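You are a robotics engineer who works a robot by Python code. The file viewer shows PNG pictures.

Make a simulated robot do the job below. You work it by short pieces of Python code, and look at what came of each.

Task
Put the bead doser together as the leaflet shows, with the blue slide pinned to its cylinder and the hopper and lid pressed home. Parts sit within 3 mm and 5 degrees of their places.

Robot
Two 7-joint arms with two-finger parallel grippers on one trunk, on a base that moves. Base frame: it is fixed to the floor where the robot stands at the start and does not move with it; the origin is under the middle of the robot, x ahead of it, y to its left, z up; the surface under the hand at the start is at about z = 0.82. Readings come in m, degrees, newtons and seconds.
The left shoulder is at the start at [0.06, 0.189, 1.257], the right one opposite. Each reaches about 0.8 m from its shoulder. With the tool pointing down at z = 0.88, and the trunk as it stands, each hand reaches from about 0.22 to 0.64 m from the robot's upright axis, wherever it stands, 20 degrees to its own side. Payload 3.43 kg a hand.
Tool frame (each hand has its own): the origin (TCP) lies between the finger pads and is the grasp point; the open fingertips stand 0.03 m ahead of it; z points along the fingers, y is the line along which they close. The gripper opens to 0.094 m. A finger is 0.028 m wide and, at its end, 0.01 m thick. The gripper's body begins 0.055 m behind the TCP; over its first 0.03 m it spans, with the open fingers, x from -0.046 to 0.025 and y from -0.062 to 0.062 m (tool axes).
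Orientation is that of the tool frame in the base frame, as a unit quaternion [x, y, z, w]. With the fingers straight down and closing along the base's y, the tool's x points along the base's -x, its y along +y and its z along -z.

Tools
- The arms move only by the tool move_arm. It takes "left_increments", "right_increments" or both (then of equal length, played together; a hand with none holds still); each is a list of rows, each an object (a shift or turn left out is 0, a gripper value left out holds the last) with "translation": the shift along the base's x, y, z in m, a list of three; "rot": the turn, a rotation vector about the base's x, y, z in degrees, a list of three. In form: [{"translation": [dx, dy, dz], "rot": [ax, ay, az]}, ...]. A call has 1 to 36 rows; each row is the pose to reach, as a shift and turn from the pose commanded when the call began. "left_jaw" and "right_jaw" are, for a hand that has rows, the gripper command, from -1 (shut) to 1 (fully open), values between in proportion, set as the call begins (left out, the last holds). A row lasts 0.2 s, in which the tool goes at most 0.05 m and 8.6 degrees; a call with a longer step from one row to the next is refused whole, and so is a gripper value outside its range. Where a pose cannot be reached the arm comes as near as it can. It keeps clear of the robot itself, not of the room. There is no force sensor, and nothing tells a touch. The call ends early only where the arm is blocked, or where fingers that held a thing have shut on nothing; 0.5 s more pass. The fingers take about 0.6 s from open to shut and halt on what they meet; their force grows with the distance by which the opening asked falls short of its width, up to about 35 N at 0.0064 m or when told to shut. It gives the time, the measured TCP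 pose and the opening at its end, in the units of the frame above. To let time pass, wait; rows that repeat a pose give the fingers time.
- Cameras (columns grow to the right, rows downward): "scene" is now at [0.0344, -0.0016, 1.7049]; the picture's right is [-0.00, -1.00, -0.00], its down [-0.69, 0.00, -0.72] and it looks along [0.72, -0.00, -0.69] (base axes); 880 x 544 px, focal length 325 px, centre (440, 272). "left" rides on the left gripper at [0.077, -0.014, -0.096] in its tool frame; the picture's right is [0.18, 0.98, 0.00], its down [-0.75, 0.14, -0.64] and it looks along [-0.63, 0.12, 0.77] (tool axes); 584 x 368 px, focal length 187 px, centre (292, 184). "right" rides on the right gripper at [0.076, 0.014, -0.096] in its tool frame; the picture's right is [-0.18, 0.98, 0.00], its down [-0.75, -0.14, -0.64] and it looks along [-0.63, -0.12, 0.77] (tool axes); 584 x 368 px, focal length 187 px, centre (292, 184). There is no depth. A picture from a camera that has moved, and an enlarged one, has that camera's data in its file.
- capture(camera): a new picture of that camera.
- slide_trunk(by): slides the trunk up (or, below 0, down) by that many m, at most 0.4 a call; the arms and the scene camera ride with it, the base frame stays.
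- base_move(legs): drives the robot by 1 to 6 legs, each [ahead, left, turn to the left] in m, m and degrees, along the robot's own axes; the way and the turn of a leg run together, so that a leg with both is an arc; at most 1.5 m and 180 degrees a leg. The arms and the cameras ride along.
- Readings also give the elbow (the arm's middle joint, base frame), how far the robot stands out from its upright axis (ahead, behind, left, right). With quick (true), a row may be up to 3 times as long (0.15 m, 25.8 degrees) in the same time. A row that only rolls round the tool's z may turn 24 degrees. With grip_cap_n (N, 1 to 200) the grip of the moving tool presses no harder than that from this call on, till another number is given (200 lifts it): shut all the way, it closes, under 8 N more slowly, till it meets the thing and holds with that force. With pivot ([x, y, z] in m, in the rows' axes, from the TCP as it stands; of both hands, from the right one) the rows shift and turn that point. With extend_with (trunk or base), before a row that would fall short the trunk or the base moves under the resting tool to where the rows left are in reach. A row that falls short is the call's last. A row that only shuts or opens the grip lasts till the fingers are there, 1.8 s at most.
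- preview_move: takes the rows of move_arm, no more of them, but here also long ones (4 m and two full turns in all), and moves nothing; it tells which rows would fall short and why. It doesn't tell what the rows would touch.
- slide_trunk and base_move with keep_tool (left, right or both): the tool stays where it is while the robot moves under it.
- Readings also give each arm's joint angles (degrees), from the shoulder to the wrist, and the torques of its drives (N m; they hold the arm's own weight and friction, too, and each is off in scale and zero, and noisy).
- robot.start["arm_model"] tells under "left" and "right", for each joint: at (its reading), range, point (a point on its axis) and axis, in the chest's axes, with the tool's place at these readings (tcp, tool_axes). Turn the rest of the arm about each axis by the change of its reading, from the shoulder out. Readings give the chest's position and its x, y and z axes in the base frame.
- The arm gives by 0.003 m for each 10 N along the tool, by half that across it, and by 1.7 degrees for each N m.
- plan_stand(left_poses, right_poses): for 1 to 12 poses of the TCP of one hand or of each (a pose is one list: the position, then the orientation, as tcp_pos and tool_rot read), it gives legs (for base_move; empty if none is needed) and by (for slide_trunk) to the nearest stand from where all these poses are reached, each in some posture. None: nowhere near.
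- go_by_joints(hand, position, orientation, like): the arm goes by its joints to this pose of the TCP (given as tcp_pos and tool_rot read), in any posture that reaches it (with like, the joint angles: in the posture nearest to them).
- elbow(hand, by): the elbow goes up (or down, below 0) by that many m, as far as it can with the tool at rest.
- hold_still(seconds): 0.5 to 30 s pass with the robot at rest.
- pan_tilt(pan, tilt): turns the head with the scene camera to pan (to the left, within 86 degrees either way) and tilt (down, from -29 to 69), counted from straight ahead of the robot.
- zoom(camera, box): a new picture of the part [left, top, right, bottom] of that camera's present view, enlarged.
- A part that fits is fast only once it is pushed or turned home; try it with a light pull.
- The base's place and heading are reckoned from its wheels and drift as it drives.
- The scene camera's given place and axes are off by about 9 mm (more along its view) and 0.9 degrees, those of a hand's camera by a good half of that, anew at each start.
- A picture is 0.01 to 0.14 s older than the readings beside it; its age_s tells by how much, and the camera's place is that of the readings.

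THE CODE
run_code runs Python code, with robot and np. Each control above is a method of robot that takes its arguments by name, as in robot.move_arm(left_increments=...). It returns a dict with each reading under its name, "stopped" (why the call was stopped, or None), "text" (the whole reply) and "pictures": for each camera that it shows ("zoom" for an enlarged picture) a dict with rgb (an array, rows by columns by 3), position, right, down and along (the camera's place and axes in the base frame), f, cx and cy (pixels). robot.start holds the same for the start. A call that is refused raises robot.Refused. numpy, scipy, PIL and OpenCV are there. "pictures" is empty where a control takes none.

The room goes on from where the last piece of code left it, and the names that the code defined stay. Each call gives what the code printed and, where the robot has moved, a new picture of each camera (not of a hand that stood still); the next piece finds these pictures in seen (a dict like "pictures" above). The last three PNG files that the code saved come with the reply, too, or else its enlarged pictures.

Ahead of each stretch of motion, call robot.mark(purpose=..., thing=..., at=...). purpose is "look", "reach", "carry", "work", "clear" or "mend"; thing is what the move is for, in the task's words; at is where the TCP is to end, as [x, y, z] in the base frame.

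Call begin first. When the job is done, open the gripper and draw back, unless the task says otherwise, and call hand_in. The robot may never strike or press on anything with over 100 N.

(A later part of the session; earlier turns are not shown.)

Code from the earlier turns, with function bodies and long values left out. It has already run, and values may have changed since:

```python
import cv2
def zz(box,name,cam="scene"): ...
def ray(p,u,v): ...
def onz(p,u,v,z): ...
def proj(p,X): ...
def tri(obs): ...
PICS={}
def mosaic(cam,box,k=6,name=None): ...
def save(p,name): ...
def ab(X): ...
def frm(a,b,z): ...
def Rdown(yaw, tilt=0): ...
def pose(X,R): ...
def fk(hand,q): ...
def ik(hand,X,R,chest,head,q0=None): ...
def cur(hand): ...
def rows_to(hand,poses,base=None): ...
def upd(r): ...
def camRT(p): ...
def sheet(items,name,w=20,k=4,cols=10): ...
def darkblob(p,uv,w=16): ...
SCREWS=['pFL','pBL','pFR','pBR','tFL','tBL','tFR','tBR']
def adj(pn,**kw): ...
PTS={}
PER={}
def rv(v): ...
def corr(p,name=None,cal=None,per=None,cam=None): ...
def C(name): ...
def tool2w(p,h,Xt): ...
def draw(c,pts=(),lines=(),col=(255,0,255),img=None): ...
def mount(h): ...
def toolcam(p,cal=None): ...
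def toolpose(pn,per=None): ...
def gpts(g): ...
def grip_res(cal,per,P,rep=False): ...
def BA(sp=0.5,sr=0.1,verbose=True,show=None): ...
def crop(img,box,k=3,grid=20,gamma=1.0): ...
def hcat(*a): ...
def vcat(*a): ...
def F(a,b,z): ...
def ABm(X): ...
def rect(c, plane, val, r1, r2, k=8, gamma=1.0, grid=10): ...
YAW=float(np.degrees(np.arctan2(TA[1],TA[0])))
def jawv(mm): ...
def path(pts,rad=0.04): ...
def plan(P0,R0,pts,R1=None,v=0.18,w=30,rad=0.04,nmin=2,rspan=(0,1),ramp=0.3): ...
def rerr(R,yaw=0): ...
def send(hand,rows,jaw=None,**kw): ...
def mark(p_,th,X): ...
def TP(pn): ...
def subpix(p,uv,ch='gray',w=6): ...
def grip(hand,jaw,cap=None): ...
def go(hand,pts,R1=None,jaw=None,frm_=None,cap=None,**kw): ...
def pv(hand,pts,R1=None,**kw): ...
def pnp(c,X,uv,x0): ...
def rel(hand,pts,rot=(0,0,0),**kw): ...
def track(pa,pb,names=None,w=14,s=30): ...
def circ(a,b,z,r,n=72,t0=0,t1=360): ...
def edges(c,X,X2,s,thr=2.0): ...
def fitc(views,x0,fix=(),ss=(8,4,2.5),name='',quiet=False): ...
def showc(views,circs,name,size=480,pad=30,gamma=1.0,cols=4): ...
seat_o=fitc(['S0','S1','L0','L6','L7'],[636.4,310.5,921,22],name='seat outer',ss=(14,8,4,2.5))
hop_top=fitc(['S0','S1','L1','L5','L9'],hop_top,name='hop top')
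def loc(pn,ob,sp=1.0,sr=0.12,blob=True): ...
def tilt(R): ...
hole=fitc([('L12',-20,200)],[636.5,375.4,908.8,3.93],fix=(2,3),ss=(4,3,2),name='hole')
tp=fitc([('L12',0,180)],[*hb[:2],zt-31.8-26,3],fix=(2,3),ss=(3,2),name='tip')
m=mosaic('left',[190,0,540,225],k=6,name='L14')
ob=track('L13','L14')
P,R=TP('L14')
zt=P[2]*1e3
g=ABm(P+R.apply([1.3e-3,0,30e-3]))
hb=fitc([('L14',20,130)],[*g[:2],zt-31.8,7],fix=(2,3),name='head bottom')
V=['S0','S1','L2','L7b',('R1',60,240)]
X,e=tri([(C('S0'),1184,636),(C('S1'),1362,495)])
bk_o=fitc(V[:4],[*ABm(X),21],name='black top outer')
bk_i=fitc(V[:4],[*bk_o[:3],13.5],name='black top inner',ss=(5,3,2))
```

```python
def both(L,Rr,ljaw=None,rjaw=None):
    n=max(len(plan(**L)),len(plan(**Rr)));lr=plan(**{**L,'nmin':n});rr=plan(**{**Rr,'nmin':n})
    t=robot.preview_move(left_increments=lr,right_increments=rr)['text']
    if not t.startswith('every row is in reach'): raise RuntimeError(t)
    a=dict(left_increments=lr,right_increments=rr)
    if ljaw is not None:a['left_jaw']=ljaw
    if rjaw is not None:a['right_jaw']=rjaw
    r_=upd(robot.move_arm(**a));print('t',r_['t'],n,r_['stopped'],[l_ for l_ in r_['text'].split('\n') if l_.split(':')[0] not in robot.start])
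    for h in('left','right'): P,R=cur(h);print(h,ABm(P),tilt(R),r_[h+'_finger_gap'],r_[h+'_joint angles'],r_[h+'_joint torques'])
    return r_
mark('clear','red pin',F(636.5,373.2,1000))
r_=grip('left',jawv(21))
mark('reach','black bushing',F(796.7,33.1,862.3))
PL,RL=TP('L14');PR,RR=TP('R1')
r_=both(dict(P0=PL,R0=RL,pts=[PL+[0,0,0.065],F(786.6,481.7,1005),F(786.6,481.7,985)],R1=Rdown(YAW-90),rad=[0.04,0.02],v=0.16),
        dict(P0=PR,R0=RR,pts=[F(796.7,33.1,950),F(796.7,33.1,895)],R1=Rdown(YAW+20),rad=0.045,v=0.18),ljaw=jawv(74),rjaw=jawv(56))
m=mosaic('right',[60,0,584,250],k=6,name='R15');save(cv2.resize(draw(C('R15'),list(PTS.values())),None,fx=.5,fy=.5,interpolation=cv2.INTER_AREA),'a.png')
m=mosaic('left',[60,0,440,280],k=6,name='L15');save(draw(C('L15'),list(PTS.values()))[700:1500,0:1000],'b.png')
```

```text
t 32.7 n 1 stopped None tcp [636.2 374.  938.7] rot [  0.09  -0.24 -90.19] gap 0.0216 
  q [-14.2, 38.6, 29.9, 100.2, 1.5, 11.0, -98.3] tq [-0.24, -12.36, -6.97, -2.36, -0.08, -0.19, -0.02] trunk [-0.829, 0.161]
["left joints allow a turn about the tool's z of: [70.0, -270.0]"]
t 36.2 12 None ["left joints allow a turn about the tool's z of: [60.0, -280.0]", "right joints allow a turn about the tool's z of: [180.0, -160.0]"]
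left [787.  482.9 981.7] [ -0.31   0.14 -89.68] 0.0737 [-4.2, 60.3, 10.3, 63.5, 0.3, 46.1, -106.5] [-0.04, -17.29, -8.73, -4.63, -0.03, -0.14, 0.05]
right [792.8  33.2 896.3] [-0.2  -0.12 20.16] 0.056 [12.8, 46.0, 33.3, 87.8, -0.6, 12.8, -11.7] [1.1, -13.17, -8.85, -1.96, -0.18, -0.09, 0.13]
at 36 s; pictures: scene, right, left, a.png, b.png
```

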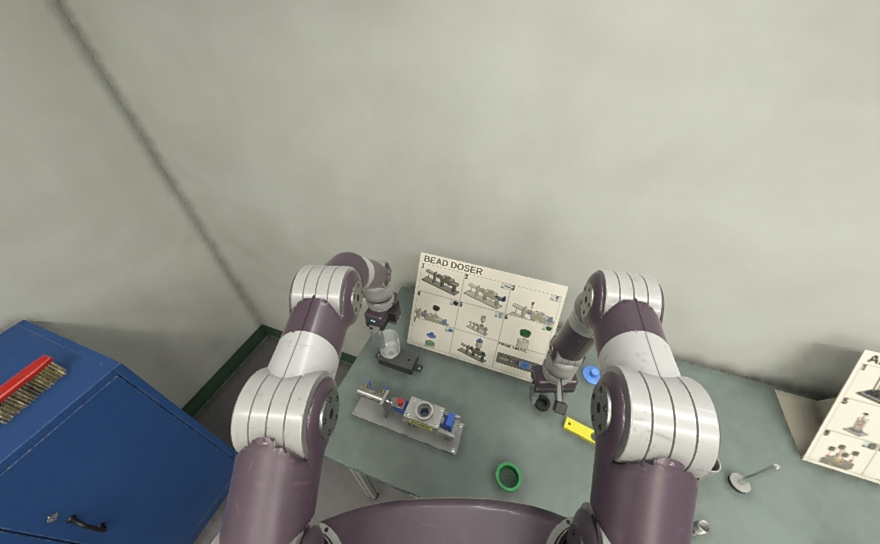

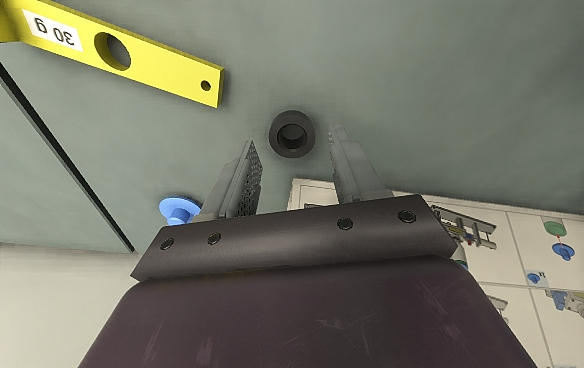

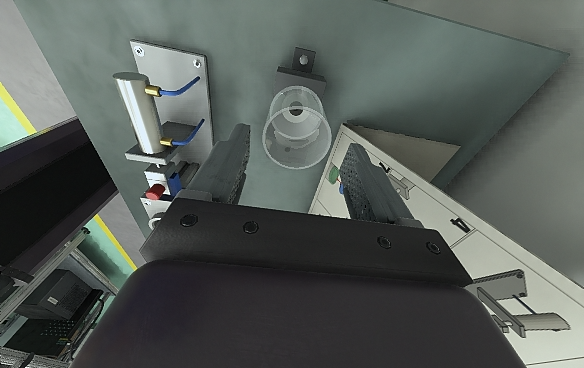

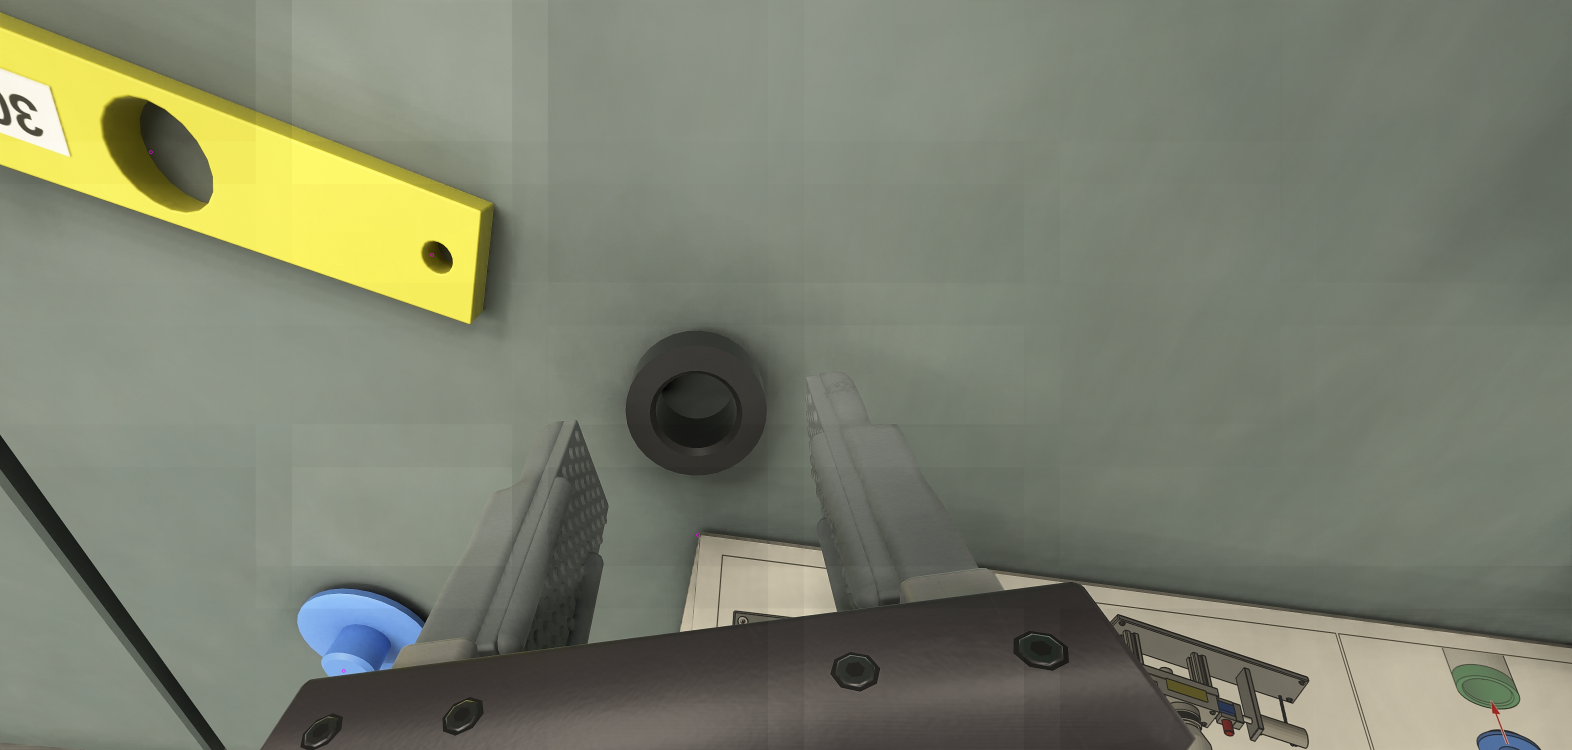

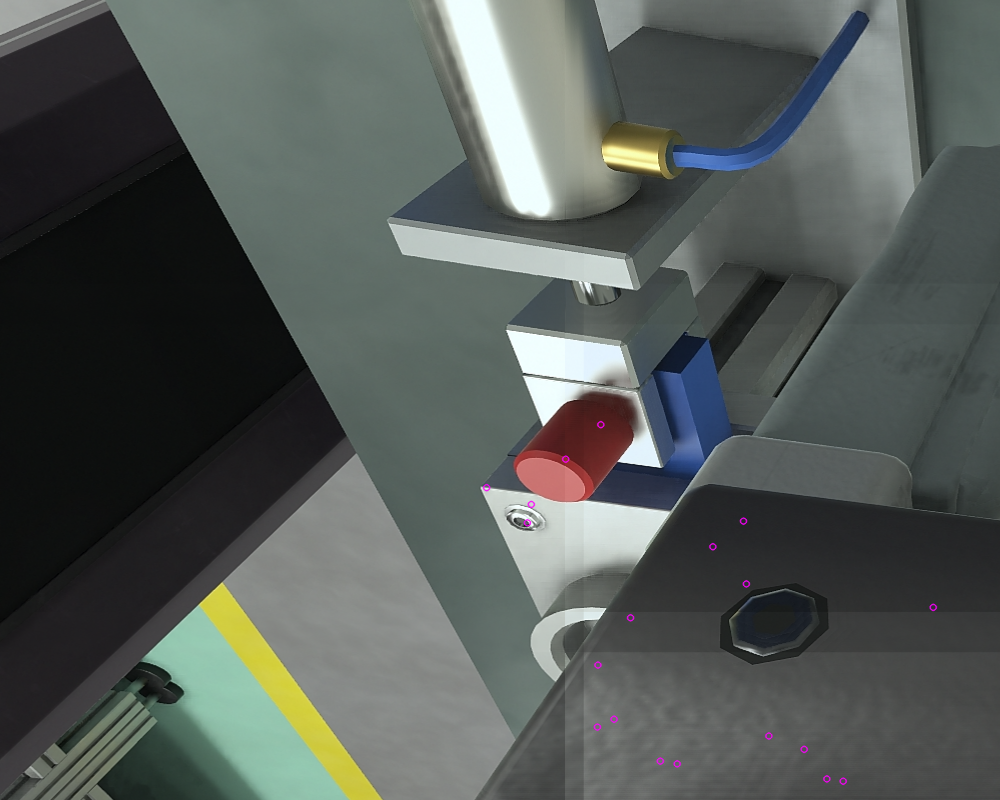

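```python
c=C('L15');loc('L15',dict(pFL=darkblob(PICS['L15'],proj(c,PTS['pFL']),w=30),pBL=darkblob(PICS['L15'],proj(c,PTS['pBL']),w=30),cFL=(481,1187),tFL=(521,1221)),blob=False)
fitc(['L15'],[636.5,375.4,924.3,7],fix=(3,),name='pin head (seated = 636.5 375.4 924.2)')
fitc(['L15'],hop_top,fix=(2,3),name='hopper')
c=C('R15');ys=fitc(['R15'],[*ABm(PTS['ys'])+[0,1.5,0],3.8],fix=(2,),name='ys');yb=fitc(['R15'],[*ABm(PTS['yb'])+[0,1.5,0],11],fix=(2,),ss=(14,8,4,2),name='yb')
loc('R15',dict(ys=tuple(proj(c,F(*ys[:3]))),yb=tuple(proj(c,F(*yb[:3]))),lBR=subpix(PICS['R15'],(1402,1068))))
b1=fitc(['R15'],bk_o,fix=(2,),name='black');b2=fitc(['R15'],bk_o,fix=(3,),name='black')
showc(['R15'],[b1],'a.png',size=600,gamma=0.6)
```

```text
L15 [ 0.41 -0.7  -0.19 -0.08 -0.02  0.01] {'pFL': [-0.2, 0.7], 'pBL': [0.5, -0.5], 'cFL': [-0.7, -0.7], 'tFL': [0.4, 0.6]}
tool [787.7 482.5 982.5] [ -0.28   0.09 -89.66]
pin head (seated = 636.5 375.4 924.2) [614.62 344.93 899.16   7.  ] n [90] mad 0.11
hopper [786.78 481.72 936.59  28.91] n [90] mad 0.25
ys [768.2  -40.43 831.6    3.91] n [90] mad 0.22
yb [ 756.15 -103.93  831.5    11.46] n [90] mad 0.23
R15 [-1.02 -0.17  0.74 -0.01  0.02 -0.09] {'ys': [-0.3, 0.7], 'yb': [0.1, -0.6], 'lBR': [0.1, 0.0]}
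tool [793.7  33.1 896.2] [-0.12 -0.13 20.07]
black [796.67  32.69 841.99  20.89] n [86] mad 0.24
black [796.9   32.72 841.53  20.95] n [86] mad 0.24
at 36 s; pictures: a.png
```

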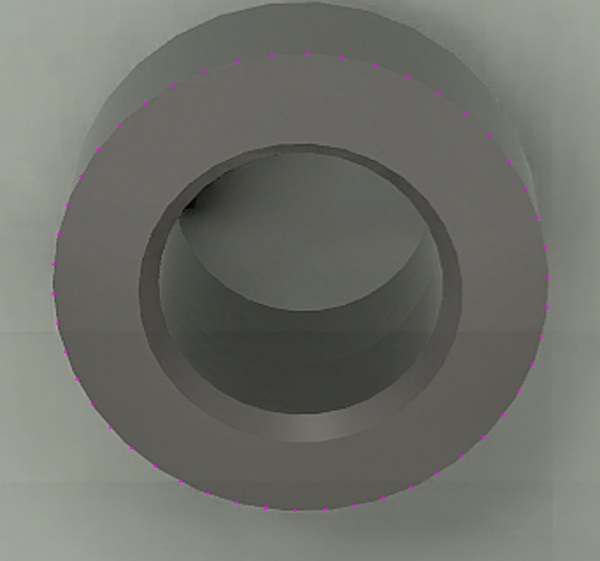

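```python
m=mosaic('scene',[315,320,640,500],name='S15');loc('S15',track('S1','S15',SCREWS+['ys','cBL','cBR','hFRb']))
fitc(['L15','S15'],[636.5,375.4,924.3,7],fix=(3,),name='pin head (seated = 636.5 375.4 924.2)')
r_=go('right',[F(796.7,32.7,880),F(796.7,32.7,862.2)],Rdown(YAW+20),frm_=TP('R15'),v=0.05,rad=0.01)
r_=grip('right',-1)
m=mosaic('right',[60,0,400,230],k=6,name='R16');save(cv2.resize(draw(C('R16'),list(PTS.values())),None,fx=.75,fy=.75,interpolation=cv2.INTER_AREA),'a.png')
```

```text
S15 [ 0.35 -0.31 -0.25 -0.   -0.   -0.01] {'pFL': [0.1, 0.1], 'pFR': [-0.2, 0.2], 'pBR': [-0.1, 0.0], 'tFL': [1.7, -1.4], 'tBL': [-0.4, -0.1], 'tFR': [-0.2, 0.1], 'tBR': [-0.2, -0.0], 'hFRb': [-0.3, 0.6], 'ys': [-0.1, -0.1], 'cBL': [-0.0, -0.1], 'cBR': [0.2, 0.5]}
pin head (seated = 636.5 375.4 924.2) [636.74 374.73 923.92   7.  ] n [89, 90] mad 0.17
t 37.5 n 5 stopped None tcp [798.4  33.9 862.3] rot [-0.26  0.03 20.16] gap 0.056 
  q [13.1, 52.5, 33.2, 82.7, -0.6, 11.6, -11.9] tq [0.93, -14.07, -8.65, -1.88, -0.21, -0.18, 0.17] trunk [-0.829, 0.161]
["right joints allow a turn about the tool's z of: [180.0, -160.0]"]
t 38.1 n 1 stopped None tcp [798.2  33.9 862.5] rot [-0.08  0.22 20.16] gap 0.0405 
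  q [13.1, 52.5, 33.1, 82.7, -0.6, 11.7, -12.0] tq [1.56, -13.81, -9.24, -2.07, -0.11, -0.08, 0.1] trunk [-0.829, 0.161]
["right joints allow a turn about the tool's z of: [180.0, -160.0]"]
at 38 s; pictures: scene, right, a.png
```

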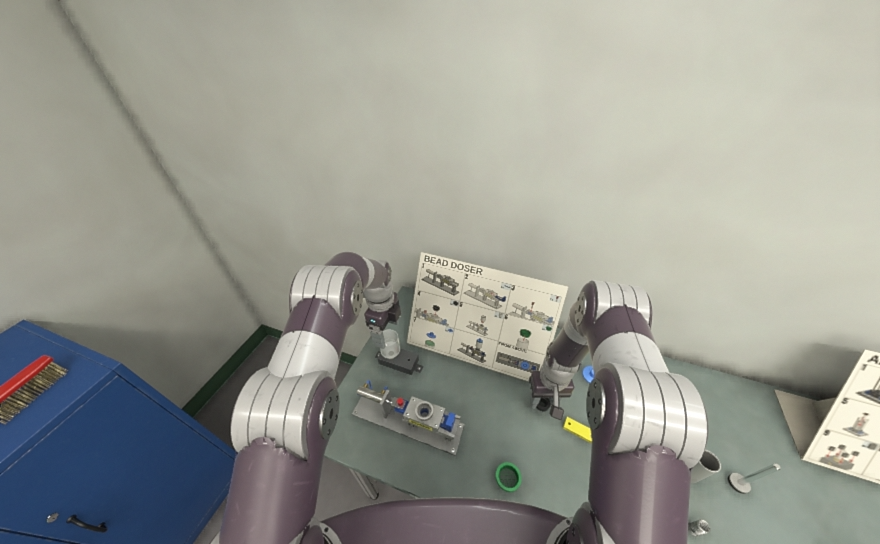

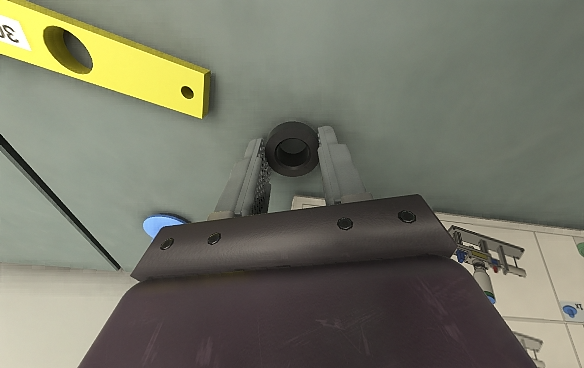

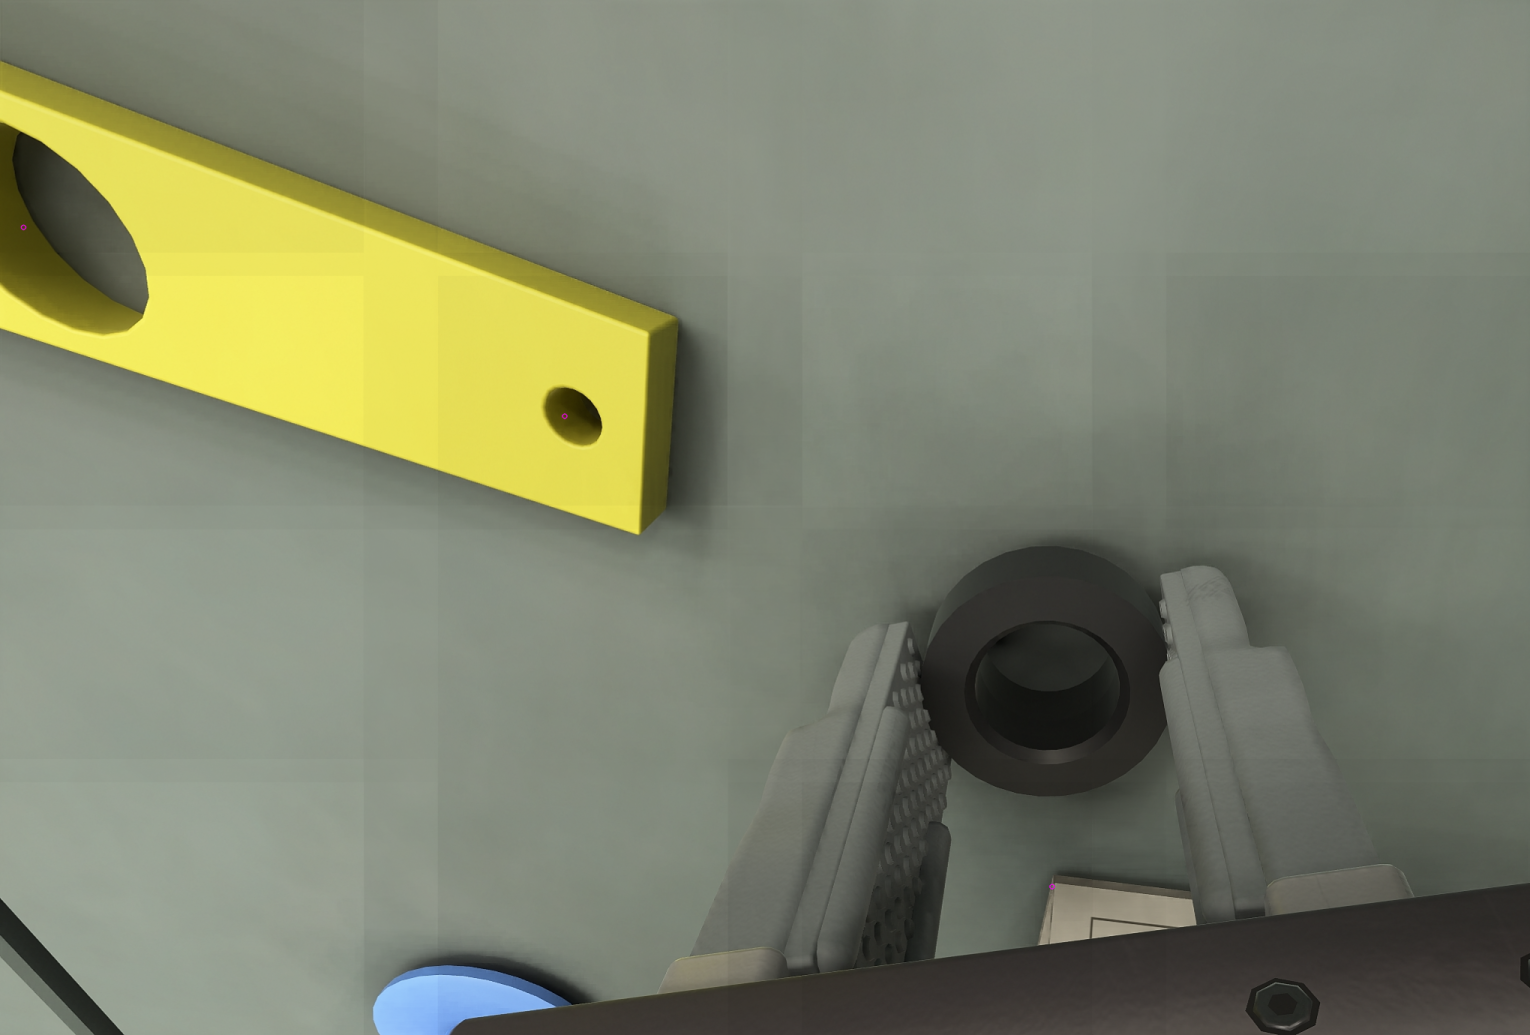

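```python
c=C('R16');ys=fitc(['R16'],[*ABm(PTS['ys'])+[0,1.2,0],3.9],fix=(2,),name='ys');yb=fitc(['R16'],[*ABm(PTS['yb'])+[0,1.2,0],11.46],fix=(2,3),ss=(14,8,4,2),name='yb')
loc('R16',dict(ys=tuple(proj(c,F(*ys[:3]))),yb=tuple(proj(c,F(*yb[:3]))),lBR=subpix(PICS['R16'],(1406,1178))))
b1=fitc(['R16'],bk_o,fix=(2,),name='black',ss=(14,8,4,2));P0,R0_=TP('R16');BKT=R0_.inv().apply(F(*b1[:3])-P0);print(BKT*1e3)
off=-R0_.apply(BKT);off[2]=0
mark('carry','black bushing',F(636.3,310.5,955)+off)
r_=go('right',[P0+[0,0,0.03],F(740,130,995),F(636.3,310.5,998)+off,F(636.3,310.5,970)+off],Rdown(YAW+20),frm_=(P0,R0_),v=0.18,rad=[0.02,0.06,0.024])
m=mosaic('right',[150,40,530,230],k=6,name='R17');save(cv2.resize(draw(C('R17'),list(PTS.values())),None,fx=.75,fy=.75,interpolation=cv2.INTER_AREA),'a.png')
```

```text
ys [767.64 -40.49 831.6    3.87] n [90] mad 0.18
yb [ 755.53 -103.65  831.5    11.46] n [54] mad 0.46
R16 [-0.71 -0.06  1.5   0.01 -0.06 -0.03] {'ys': [-0.6, 0.2], 'yb': [0.3, -0.4], 'lBR': [0.4, 0.3]}
tool [797.2  32.7 863.3] [-0.01  0.12 20.09]
black [796.85  32.66 841.99  20.92] n [68] mad 0.18
[ 0.3364  0.0926 21.3473]
t 42.1 n 16 stopped None tcp [636.9 309.5 968.3] rot [-0.08  0.22 20.16] gap 0.0405 
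  q [-36.3, 36.5, 29.9, 91.1, -0.1, 22.5, 36.9] tq [1.11, -13.49, -10.0, -2.84, -0.33, -0.07, 0.12] trunk [-0.829, 0.161]
["right joints allow a turn about the tool's z of: [130.0, -210.0]"]
at 42 s; pictures: scene, right, a.png
```

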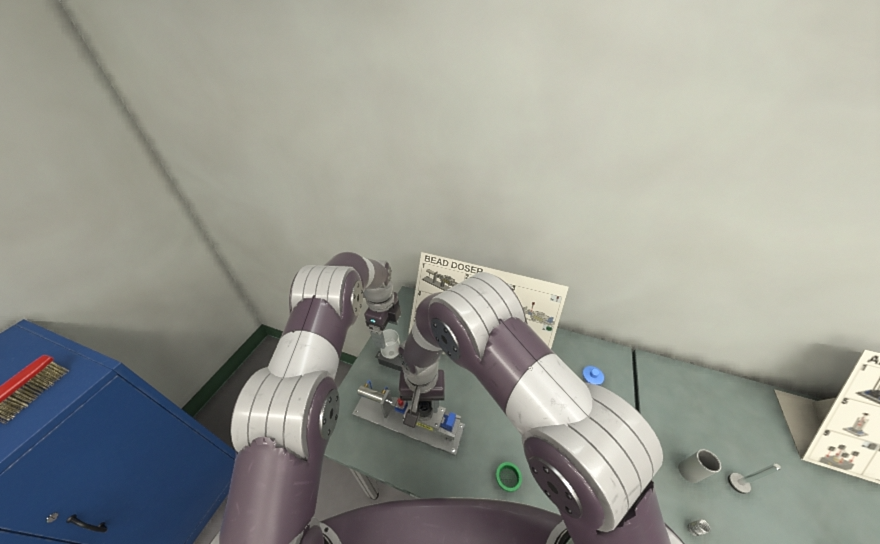

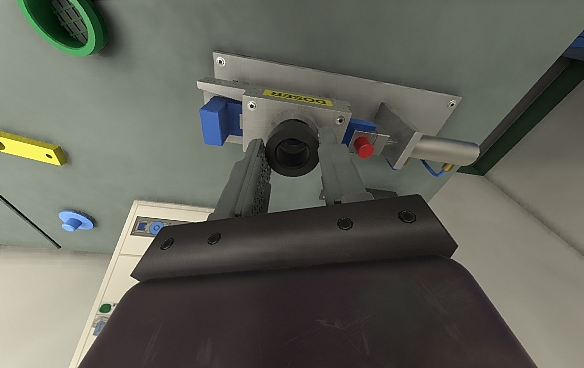

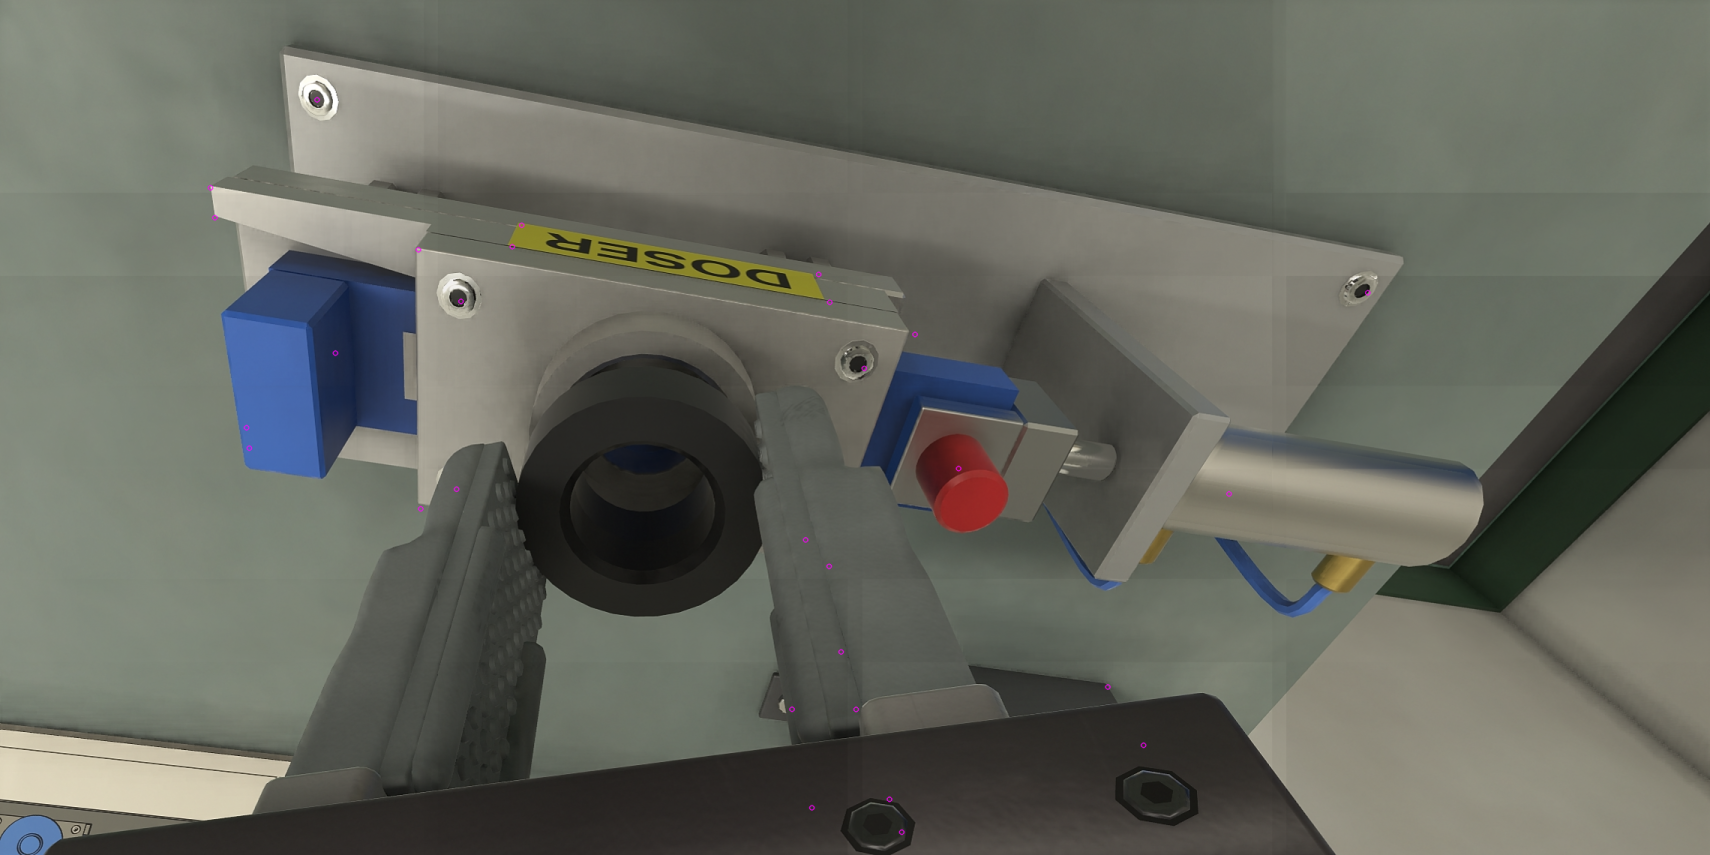

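```python
sc=lambda d,k:{n:(u/k,v/k) for n,(u,v) in d.items()}
loc('R17',sc(dict(pFR=(316,98),pFL=(1362,290),tFR=(458,298),tFL=(858,364),fFo=(211,185),fFi=(215,215),cFR=(417,247),cFL=(908,330),cBR=(418,504),dBR=(519,223),dTR=(510,244),dBL=(814,272),dTL=(824,299)),.75))
Ps=BA(sp=0.8,sr=0.1,show=['R15','R16','R17'])
seat_o=fitc(['S0','S1','L0','L6','L7'],seat_o,name='seat outer',ss=(4,2.5))
seat_b=fitc([('S1',-60,120),('L7',-20,140),('L6',-20,140),('L0',-140,20)],[*seat_o[:2],920.5,15.9],fix=(0,1),name='seat bore',ss=(4,2.5))
P,R=TP('R17');print(ABm(P),tilt(R));g=ABm(P+R.apply(BKT));print('pred',g)
b1=fitc(['R17'],[*g,20.92],fix=(2,),name='black');b1=fitc(['R17'],[*g,20.92],fix=(3,),name='black')
```

```text
R17 [ 0.59  0.81  1.85 -0.05  0.06 -0.01] {'pFR': [0.6, -0.3], 'pFL': [-0.7, -0.2], 'tFR': [0.4, -0.5], 'tFL': [0.3, 0.2], 'fFo': [-0.5, 0.6], 'fFi': [-0.0, 0.1], 'cFR': [-1.0, -0.4], 'cFL': [0.7, 1.1], 'cBR': [1.3, 0.3], 'dBR': [0.1, -0.3], 'dTR': [-0.8, -0.2], 'dBL': [-0.4, -0.4], 'dTL': [0.3, 0.1]}
tool [636.5 310.3 969.1] [-0.29  0.03 20.11]
R15 rms 0.19 [-0.73 -0.19  0.18 -0.01  0.04 -0.04] {}
R16 rms 0.32 [-0.34 -0.07  0.85 -0.02 -0.01  0.  ] {}
R17 rms 0.45 [ 0.47  0.85  1.41 -0.02  0.02  0.03] {}
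scene [-3.47 -5.61 -2.82  0.23 -0.    0.51] +- [0.99 1.19 1.28 0.08 0.07 0.07]
left [-4.4   4.8   0.99 -0.14 -0.34 -0.02] +- [0.11 0.43 0.75 0.06 0.05 0.04]
right [ 1.69  5.5  -0.24 -0.29 -0.81  0.18] +- [0.12 0.44 0.76 0.08 0.06 0.04]
odo [-1.34 -6.23  0.64] +- [0.8  1.01 0.07]
g [ 24.15 -63.72  39.28  21.56  13.77  47.84  30.26] +- [0.31 0.77 0.16 0.09 0.12 0.22 0.58]
seat outer [635.98 310.59 922.49  21.96] n [90, 90, 90, 75, 86] mad 0.18
seat bore [635.98 310.59 920.53  16.35] n [90, 90, 90, 90] mad 0.18
[636.3 310.4 968.7] [-0.25  0.03 20.16]
pred [636.  310.3 947.4]
black [636.03 310.26 947.4   20.96] n [82] mad 0.24
black [635.9  310.24 947.62  20.92] n [82] mad 0.24
at 42 s; pictures: none, as the robot has not moved
```

```python
r_=rel('right',[(0,0.3,-14.5)],rot=(0.2,0,0),v=0.025)
m=mosaic('right',[150,40,530,230],k=6,name='R18');loc('R18',track('R17','R18'))
P,R=TP('R18');g=ABm(P+R.apply(BKT));print('pred',g);b1=fitc(['R18'],[*g,20.94],fix=(3,),name='black')
save(m['rgb'][200:1000,300:1500],'a.png')
X,e=tri([(C('S0'),915,852),(C('S1'),1160,944)]);print(ABm(X),e)
PER['L4b']=PER['L4'];PER['L7b']=PER['L7']
gr_o=fitc(['S0','S1','L5'],[*ABm(X),29],name='green top outer');gr_i=fitc(['S0','S1','L5'],[*gr_o[:3],24.3],name='green top inner',ss=(5,3,2))
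showc(['S0','L5','L4b','L7b','L2'],[gr_o,gr_i,[*gr_o[:2],832,gr_o[3]],[*gr_o[:2],819.7,25]],'b.png',size=560,cols=3,gamma=0.7)
```

```text
t 43.4 n 5 stopped None tcp [636.2 310.7 955.4] rot [ 0.3  -0.14 19.58] gap 0.0405 
  q [-36.3, 38.2, 30.7, 90.2, 0.2, 20.5, 37.1] tq [1.15, -13.51, -9.7, -2.74, -0.24, -0.08, 0.15] trunk [-0.829, 0.161]
["right joints allow a turn about the tool's z of: [130.0, -210.0]"]
R18 [-0.19  0.62  1.48 -0.06  0.02 -0.01] {'pFR': [0.5, -0.4], 'pFL': [-0.6, -0.0], 'tFR': [0.2, -0.5], 'tFL': [0.3, -0.5], 'fFo': [-0.4, 0.3], 'fFi': [0.4, 0.4], 'cFR': [-0.5, -0.3], 'cFL': [-0.0, 0.6], 'cBR': [1.2, 0.8], 'dBR': [-0.2, -0.4], 'dTR': [-2.2, -0.6], 'dBL': [0.4, 1.1], 'dTL': [0.7, -0.2]}
tool [636.6 310.6 956.2] [ 0.27 -0.18 19.65]
pred [636.3 310.7 934.8]
black [636.14 310.68 935.21  20.94] n [80] mad 0.25
[588.   84.5 847.7] [array([0.1, 0. ]), array([-0.1,  0. ])]
green top outer [590.82  84.35 843.47  28.96] n [90, 90, 90] mad 0.24
green top inner [590.76  84.35 843.87  23.67] n [90, 90, 84] mad 0.24
at 43 s; pictures: scene, right, a.png, b.png
```

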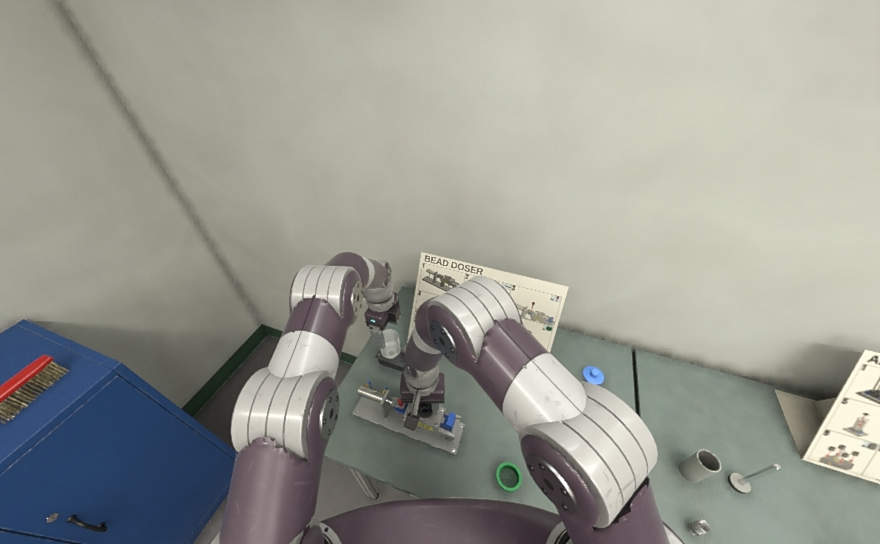

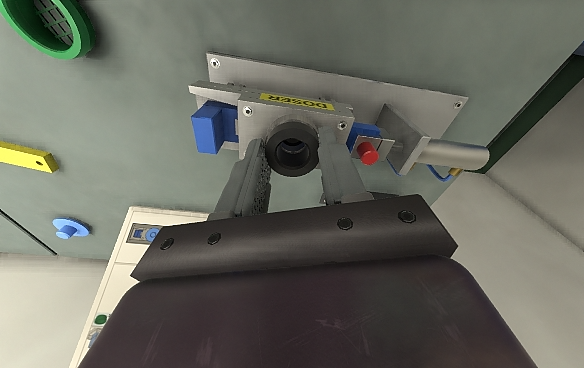

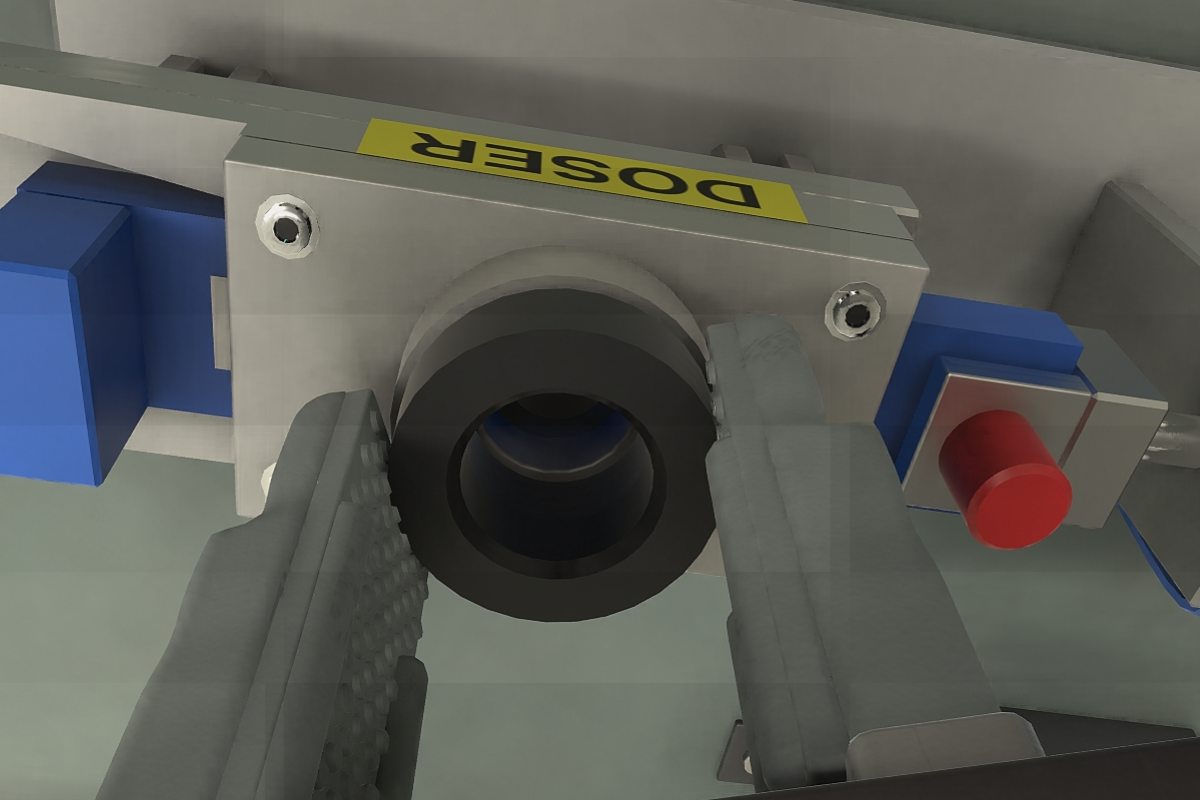

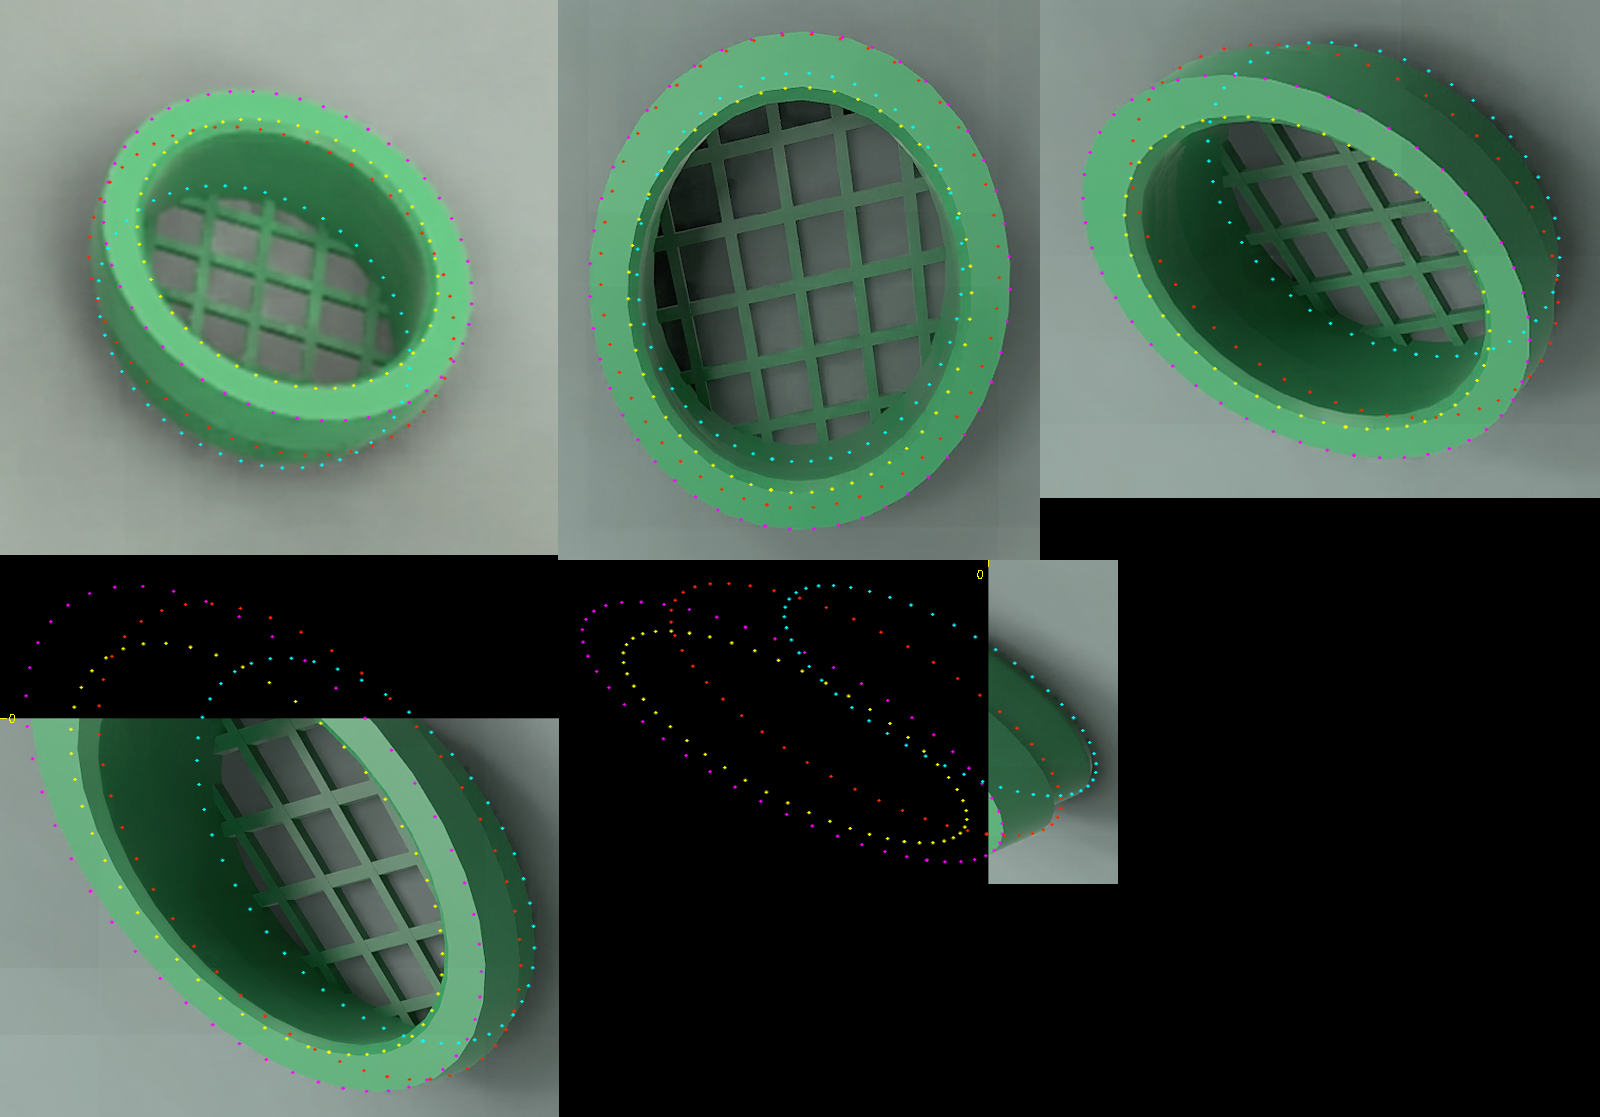

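```python
mark('work','black bushing',F(636.5,310.6,955.5))
r_=rel('right',[(0,0,-3.5)],v=0.02)
m=mosaic('right',[150,40,530,230],k=6,name='R19');loc('R19',track('R18','R19'))
P,R=TP('R19');g=ABm(P+R.apply(BKT));print('pred',g);b1=fitc(['R19'],[*g,20.94],fix=(3,),name='black')
gr_f=fitc([('L2',60,130),('L4b',90,170),('L7b',30,110),('S0',150,230)],[*gr_o[:2],833.5,29],fix=(0,1,3),ss=(5,3,2),name='flange bottom')
```

```text
t 44.1 n 2 stopped None tcp [636.2 310.8 955.3] rot [ 0.15 -0.07 19.58] gap 0.0405 
  q [-36.2, 38.5, 30.6, 89.9, 0.2, 20.7, 37.1] tq [1.56, -9.03, -7.36, -1.92, -0.23, -0.36, 0.1] trunk [-0.829, 0.161]
["right joints allow a turn about the tool's z of: [130.0, -210.0]"]
R19 [-0.27  0.56  1.04 -0.03 -0.01  0.01] {'pFR': [0.6, -0.4], 'pFL': [-0.4, 0.0], 'tFR': [0.2, -0.7], 'tFL': [0.3, -0.3], 'fFo': [-0.4, 0.3], 'fFi': [0.5, 0.4], 'cFR': [-0.6, -0.3], 'cFL': [0.1, 0.6], 'cBR': [1.8, 1.3], 'dBR': [0.0, -0.4], 'dTR': [-3.2, -0.8], 'dBL': [0.1, 1.0], 'dTL': [0.3, -0.3]}
tool [636.6 310.8 955.7] [ 0.25 -0.16 19.65]
pred [636.3 310.9 934.4]
black [636.2  310.87 934.68  20.94] n [79] mad 0.23
flange bottom [590.82  84.35 833.43  29.  ] n [57, 68, 17, 90] mad 0.24
at 44 s; pictures: scene, 642_zoom.png, 643_zoom.png, 644_zoom.png
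```

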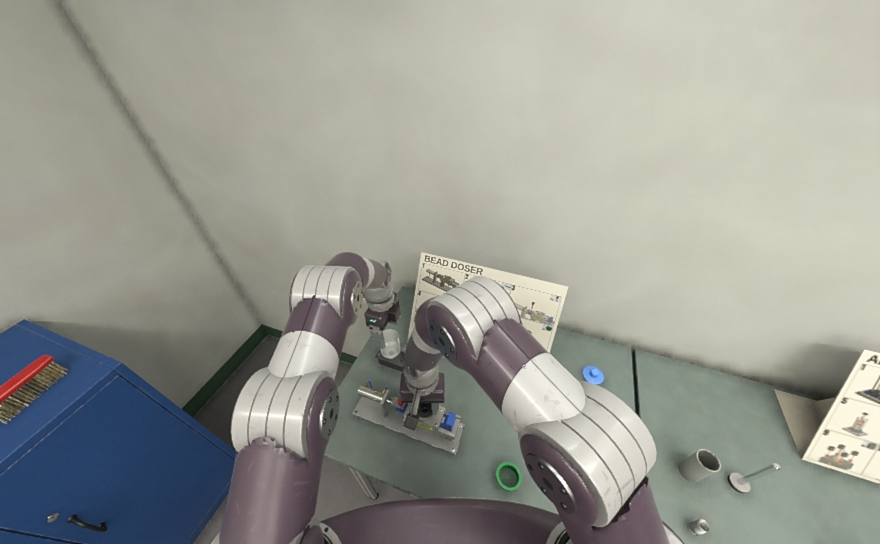

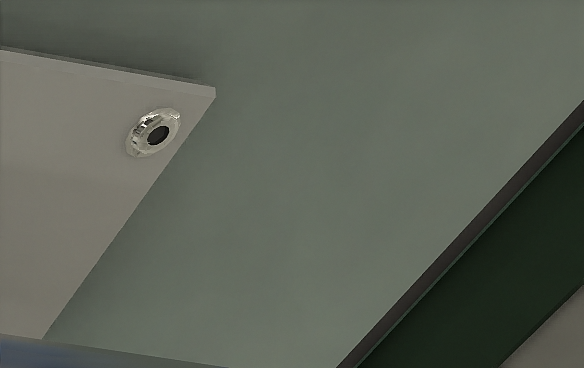

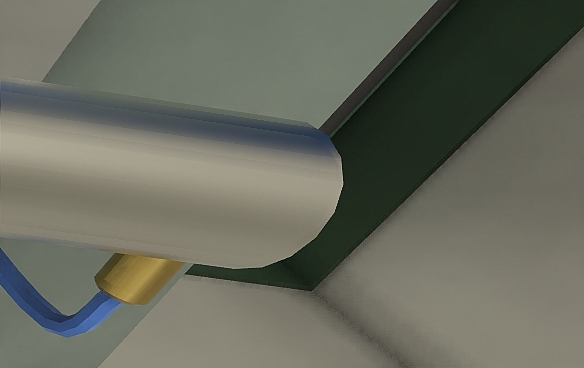

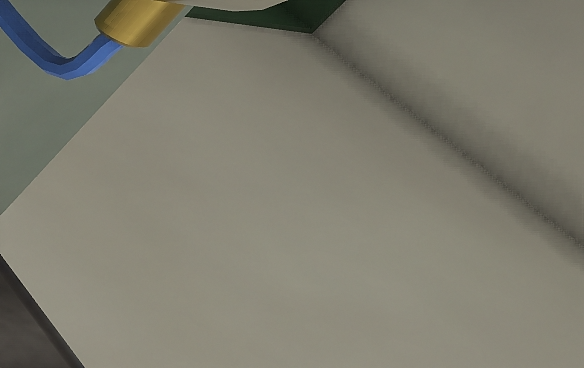

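```python
mark('clear','black bushing',F(636.5,310.6,1000))
r_=send('right',[dict(translation=[0,0,0.0045])]*2,jawv(54))
PR,RR=TP('R19');PL,RL=TP('L15');PR=PR+[0,0,-0.0005]
h_=fitc(['L15'],hop_top,fix=(2,3),name='hopper');print(ABm(PL),tilt(RL))
mark('reach','hopper',F(*h_[:2],917))
r_=both(dict(P0=PL,R0=RL,pts=[F(*h_[:2],960),F(*h_[:2],917)],R1=Rdown(YAW-90),rad=0.015,v=0.1),
        dict(P0=PR,R0=RR,pts=[PR+[0,0,0.045],F(615,170,985),F(590.8,84.3,940),F(590.8,84.3,898)],R1=Rdown(YAW+20),rad=[0.025,0.05,0.03],v=0.17),rjaw=jawv(72))
r_=grip('left',-1)
m=mosaic('left',[0,0,440,290],k=6,name='L20');save(cv2.resize(draw(C('L20'),list(PTS.values())),None,fx=.6,fy=.6,interpolation=cv2.INTER_AREA),'a.png')
m=mosaic('right',[100,60,584,330],k=6,name='R20');save(cv2.resize(draw(C('R20'),list(PTS.values())),None,fx=.6,fy=.6,interpolation=cv2.INTER_AREA),'b.png')
```

```text
t 44.8 n 2 stopped None tcp [636.4 310.5 955.4] rot [ 0.11  0.04 20.27] gap 0.0545 
  q [-36.2, 38.3, 30.6, 90.1, 0.2, 20.8, 36.6] tq [0.66, -13.28, -9.5, -2.14, -0.27, -0.16, 0.21] trunk [-0.829, 0.161]
["right joints allow a turn about the tool's z of: [130.0, -210.0]"]
hopper [786.46 481.9  936.59  28.91] n [90] mad 0.50
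[787.4 482.6 982.4] [ -0.26   0.11 -89.66]
t 48.5 14 None ["left joints allow a turn about the tool's z of: [60.0, -280.0]", "right joints allow a turn about the tool's z of: [160.0, -180.0]"]
left [785.1 482.3 916.6] [ -0.3   -0.11 -90.19] 0.0737 [-4.2, 69.6, 11.4, 58.0, 0.4, 40.9, -107.1] [-0.17, -17.7, -8.77, -4.31, -0.12, -0.13, 0.03]
right [590.4  85.9 898.2] [-0.    0.   20.16] 0.0714 [-10.7, 30.9, 54.4, 112.2, -0.2, -17.6, 11.4] [1.35, -8.66, -5.71, 0.1, -0.23, -0.1, 0.09]
t 49.5 n 1 stopped None tcp [784.9 481.9 917.8] rot [ -0.09   0.24 -90.29] gap 0.0571 
  q [-4.5, 69.9, 11.2, 57.7, -0.3, 41.3, -106.2] tq [-0.14, -17.32, -8.41, -4.01, 0.02, -0.11, 0.04] trunk [-0.829, 0.161]
["left joints allow a turn about the tool's z of: [60.0, -280.0]"]
at 50 s; pictures: scene, right, left, a.png, b.png
```

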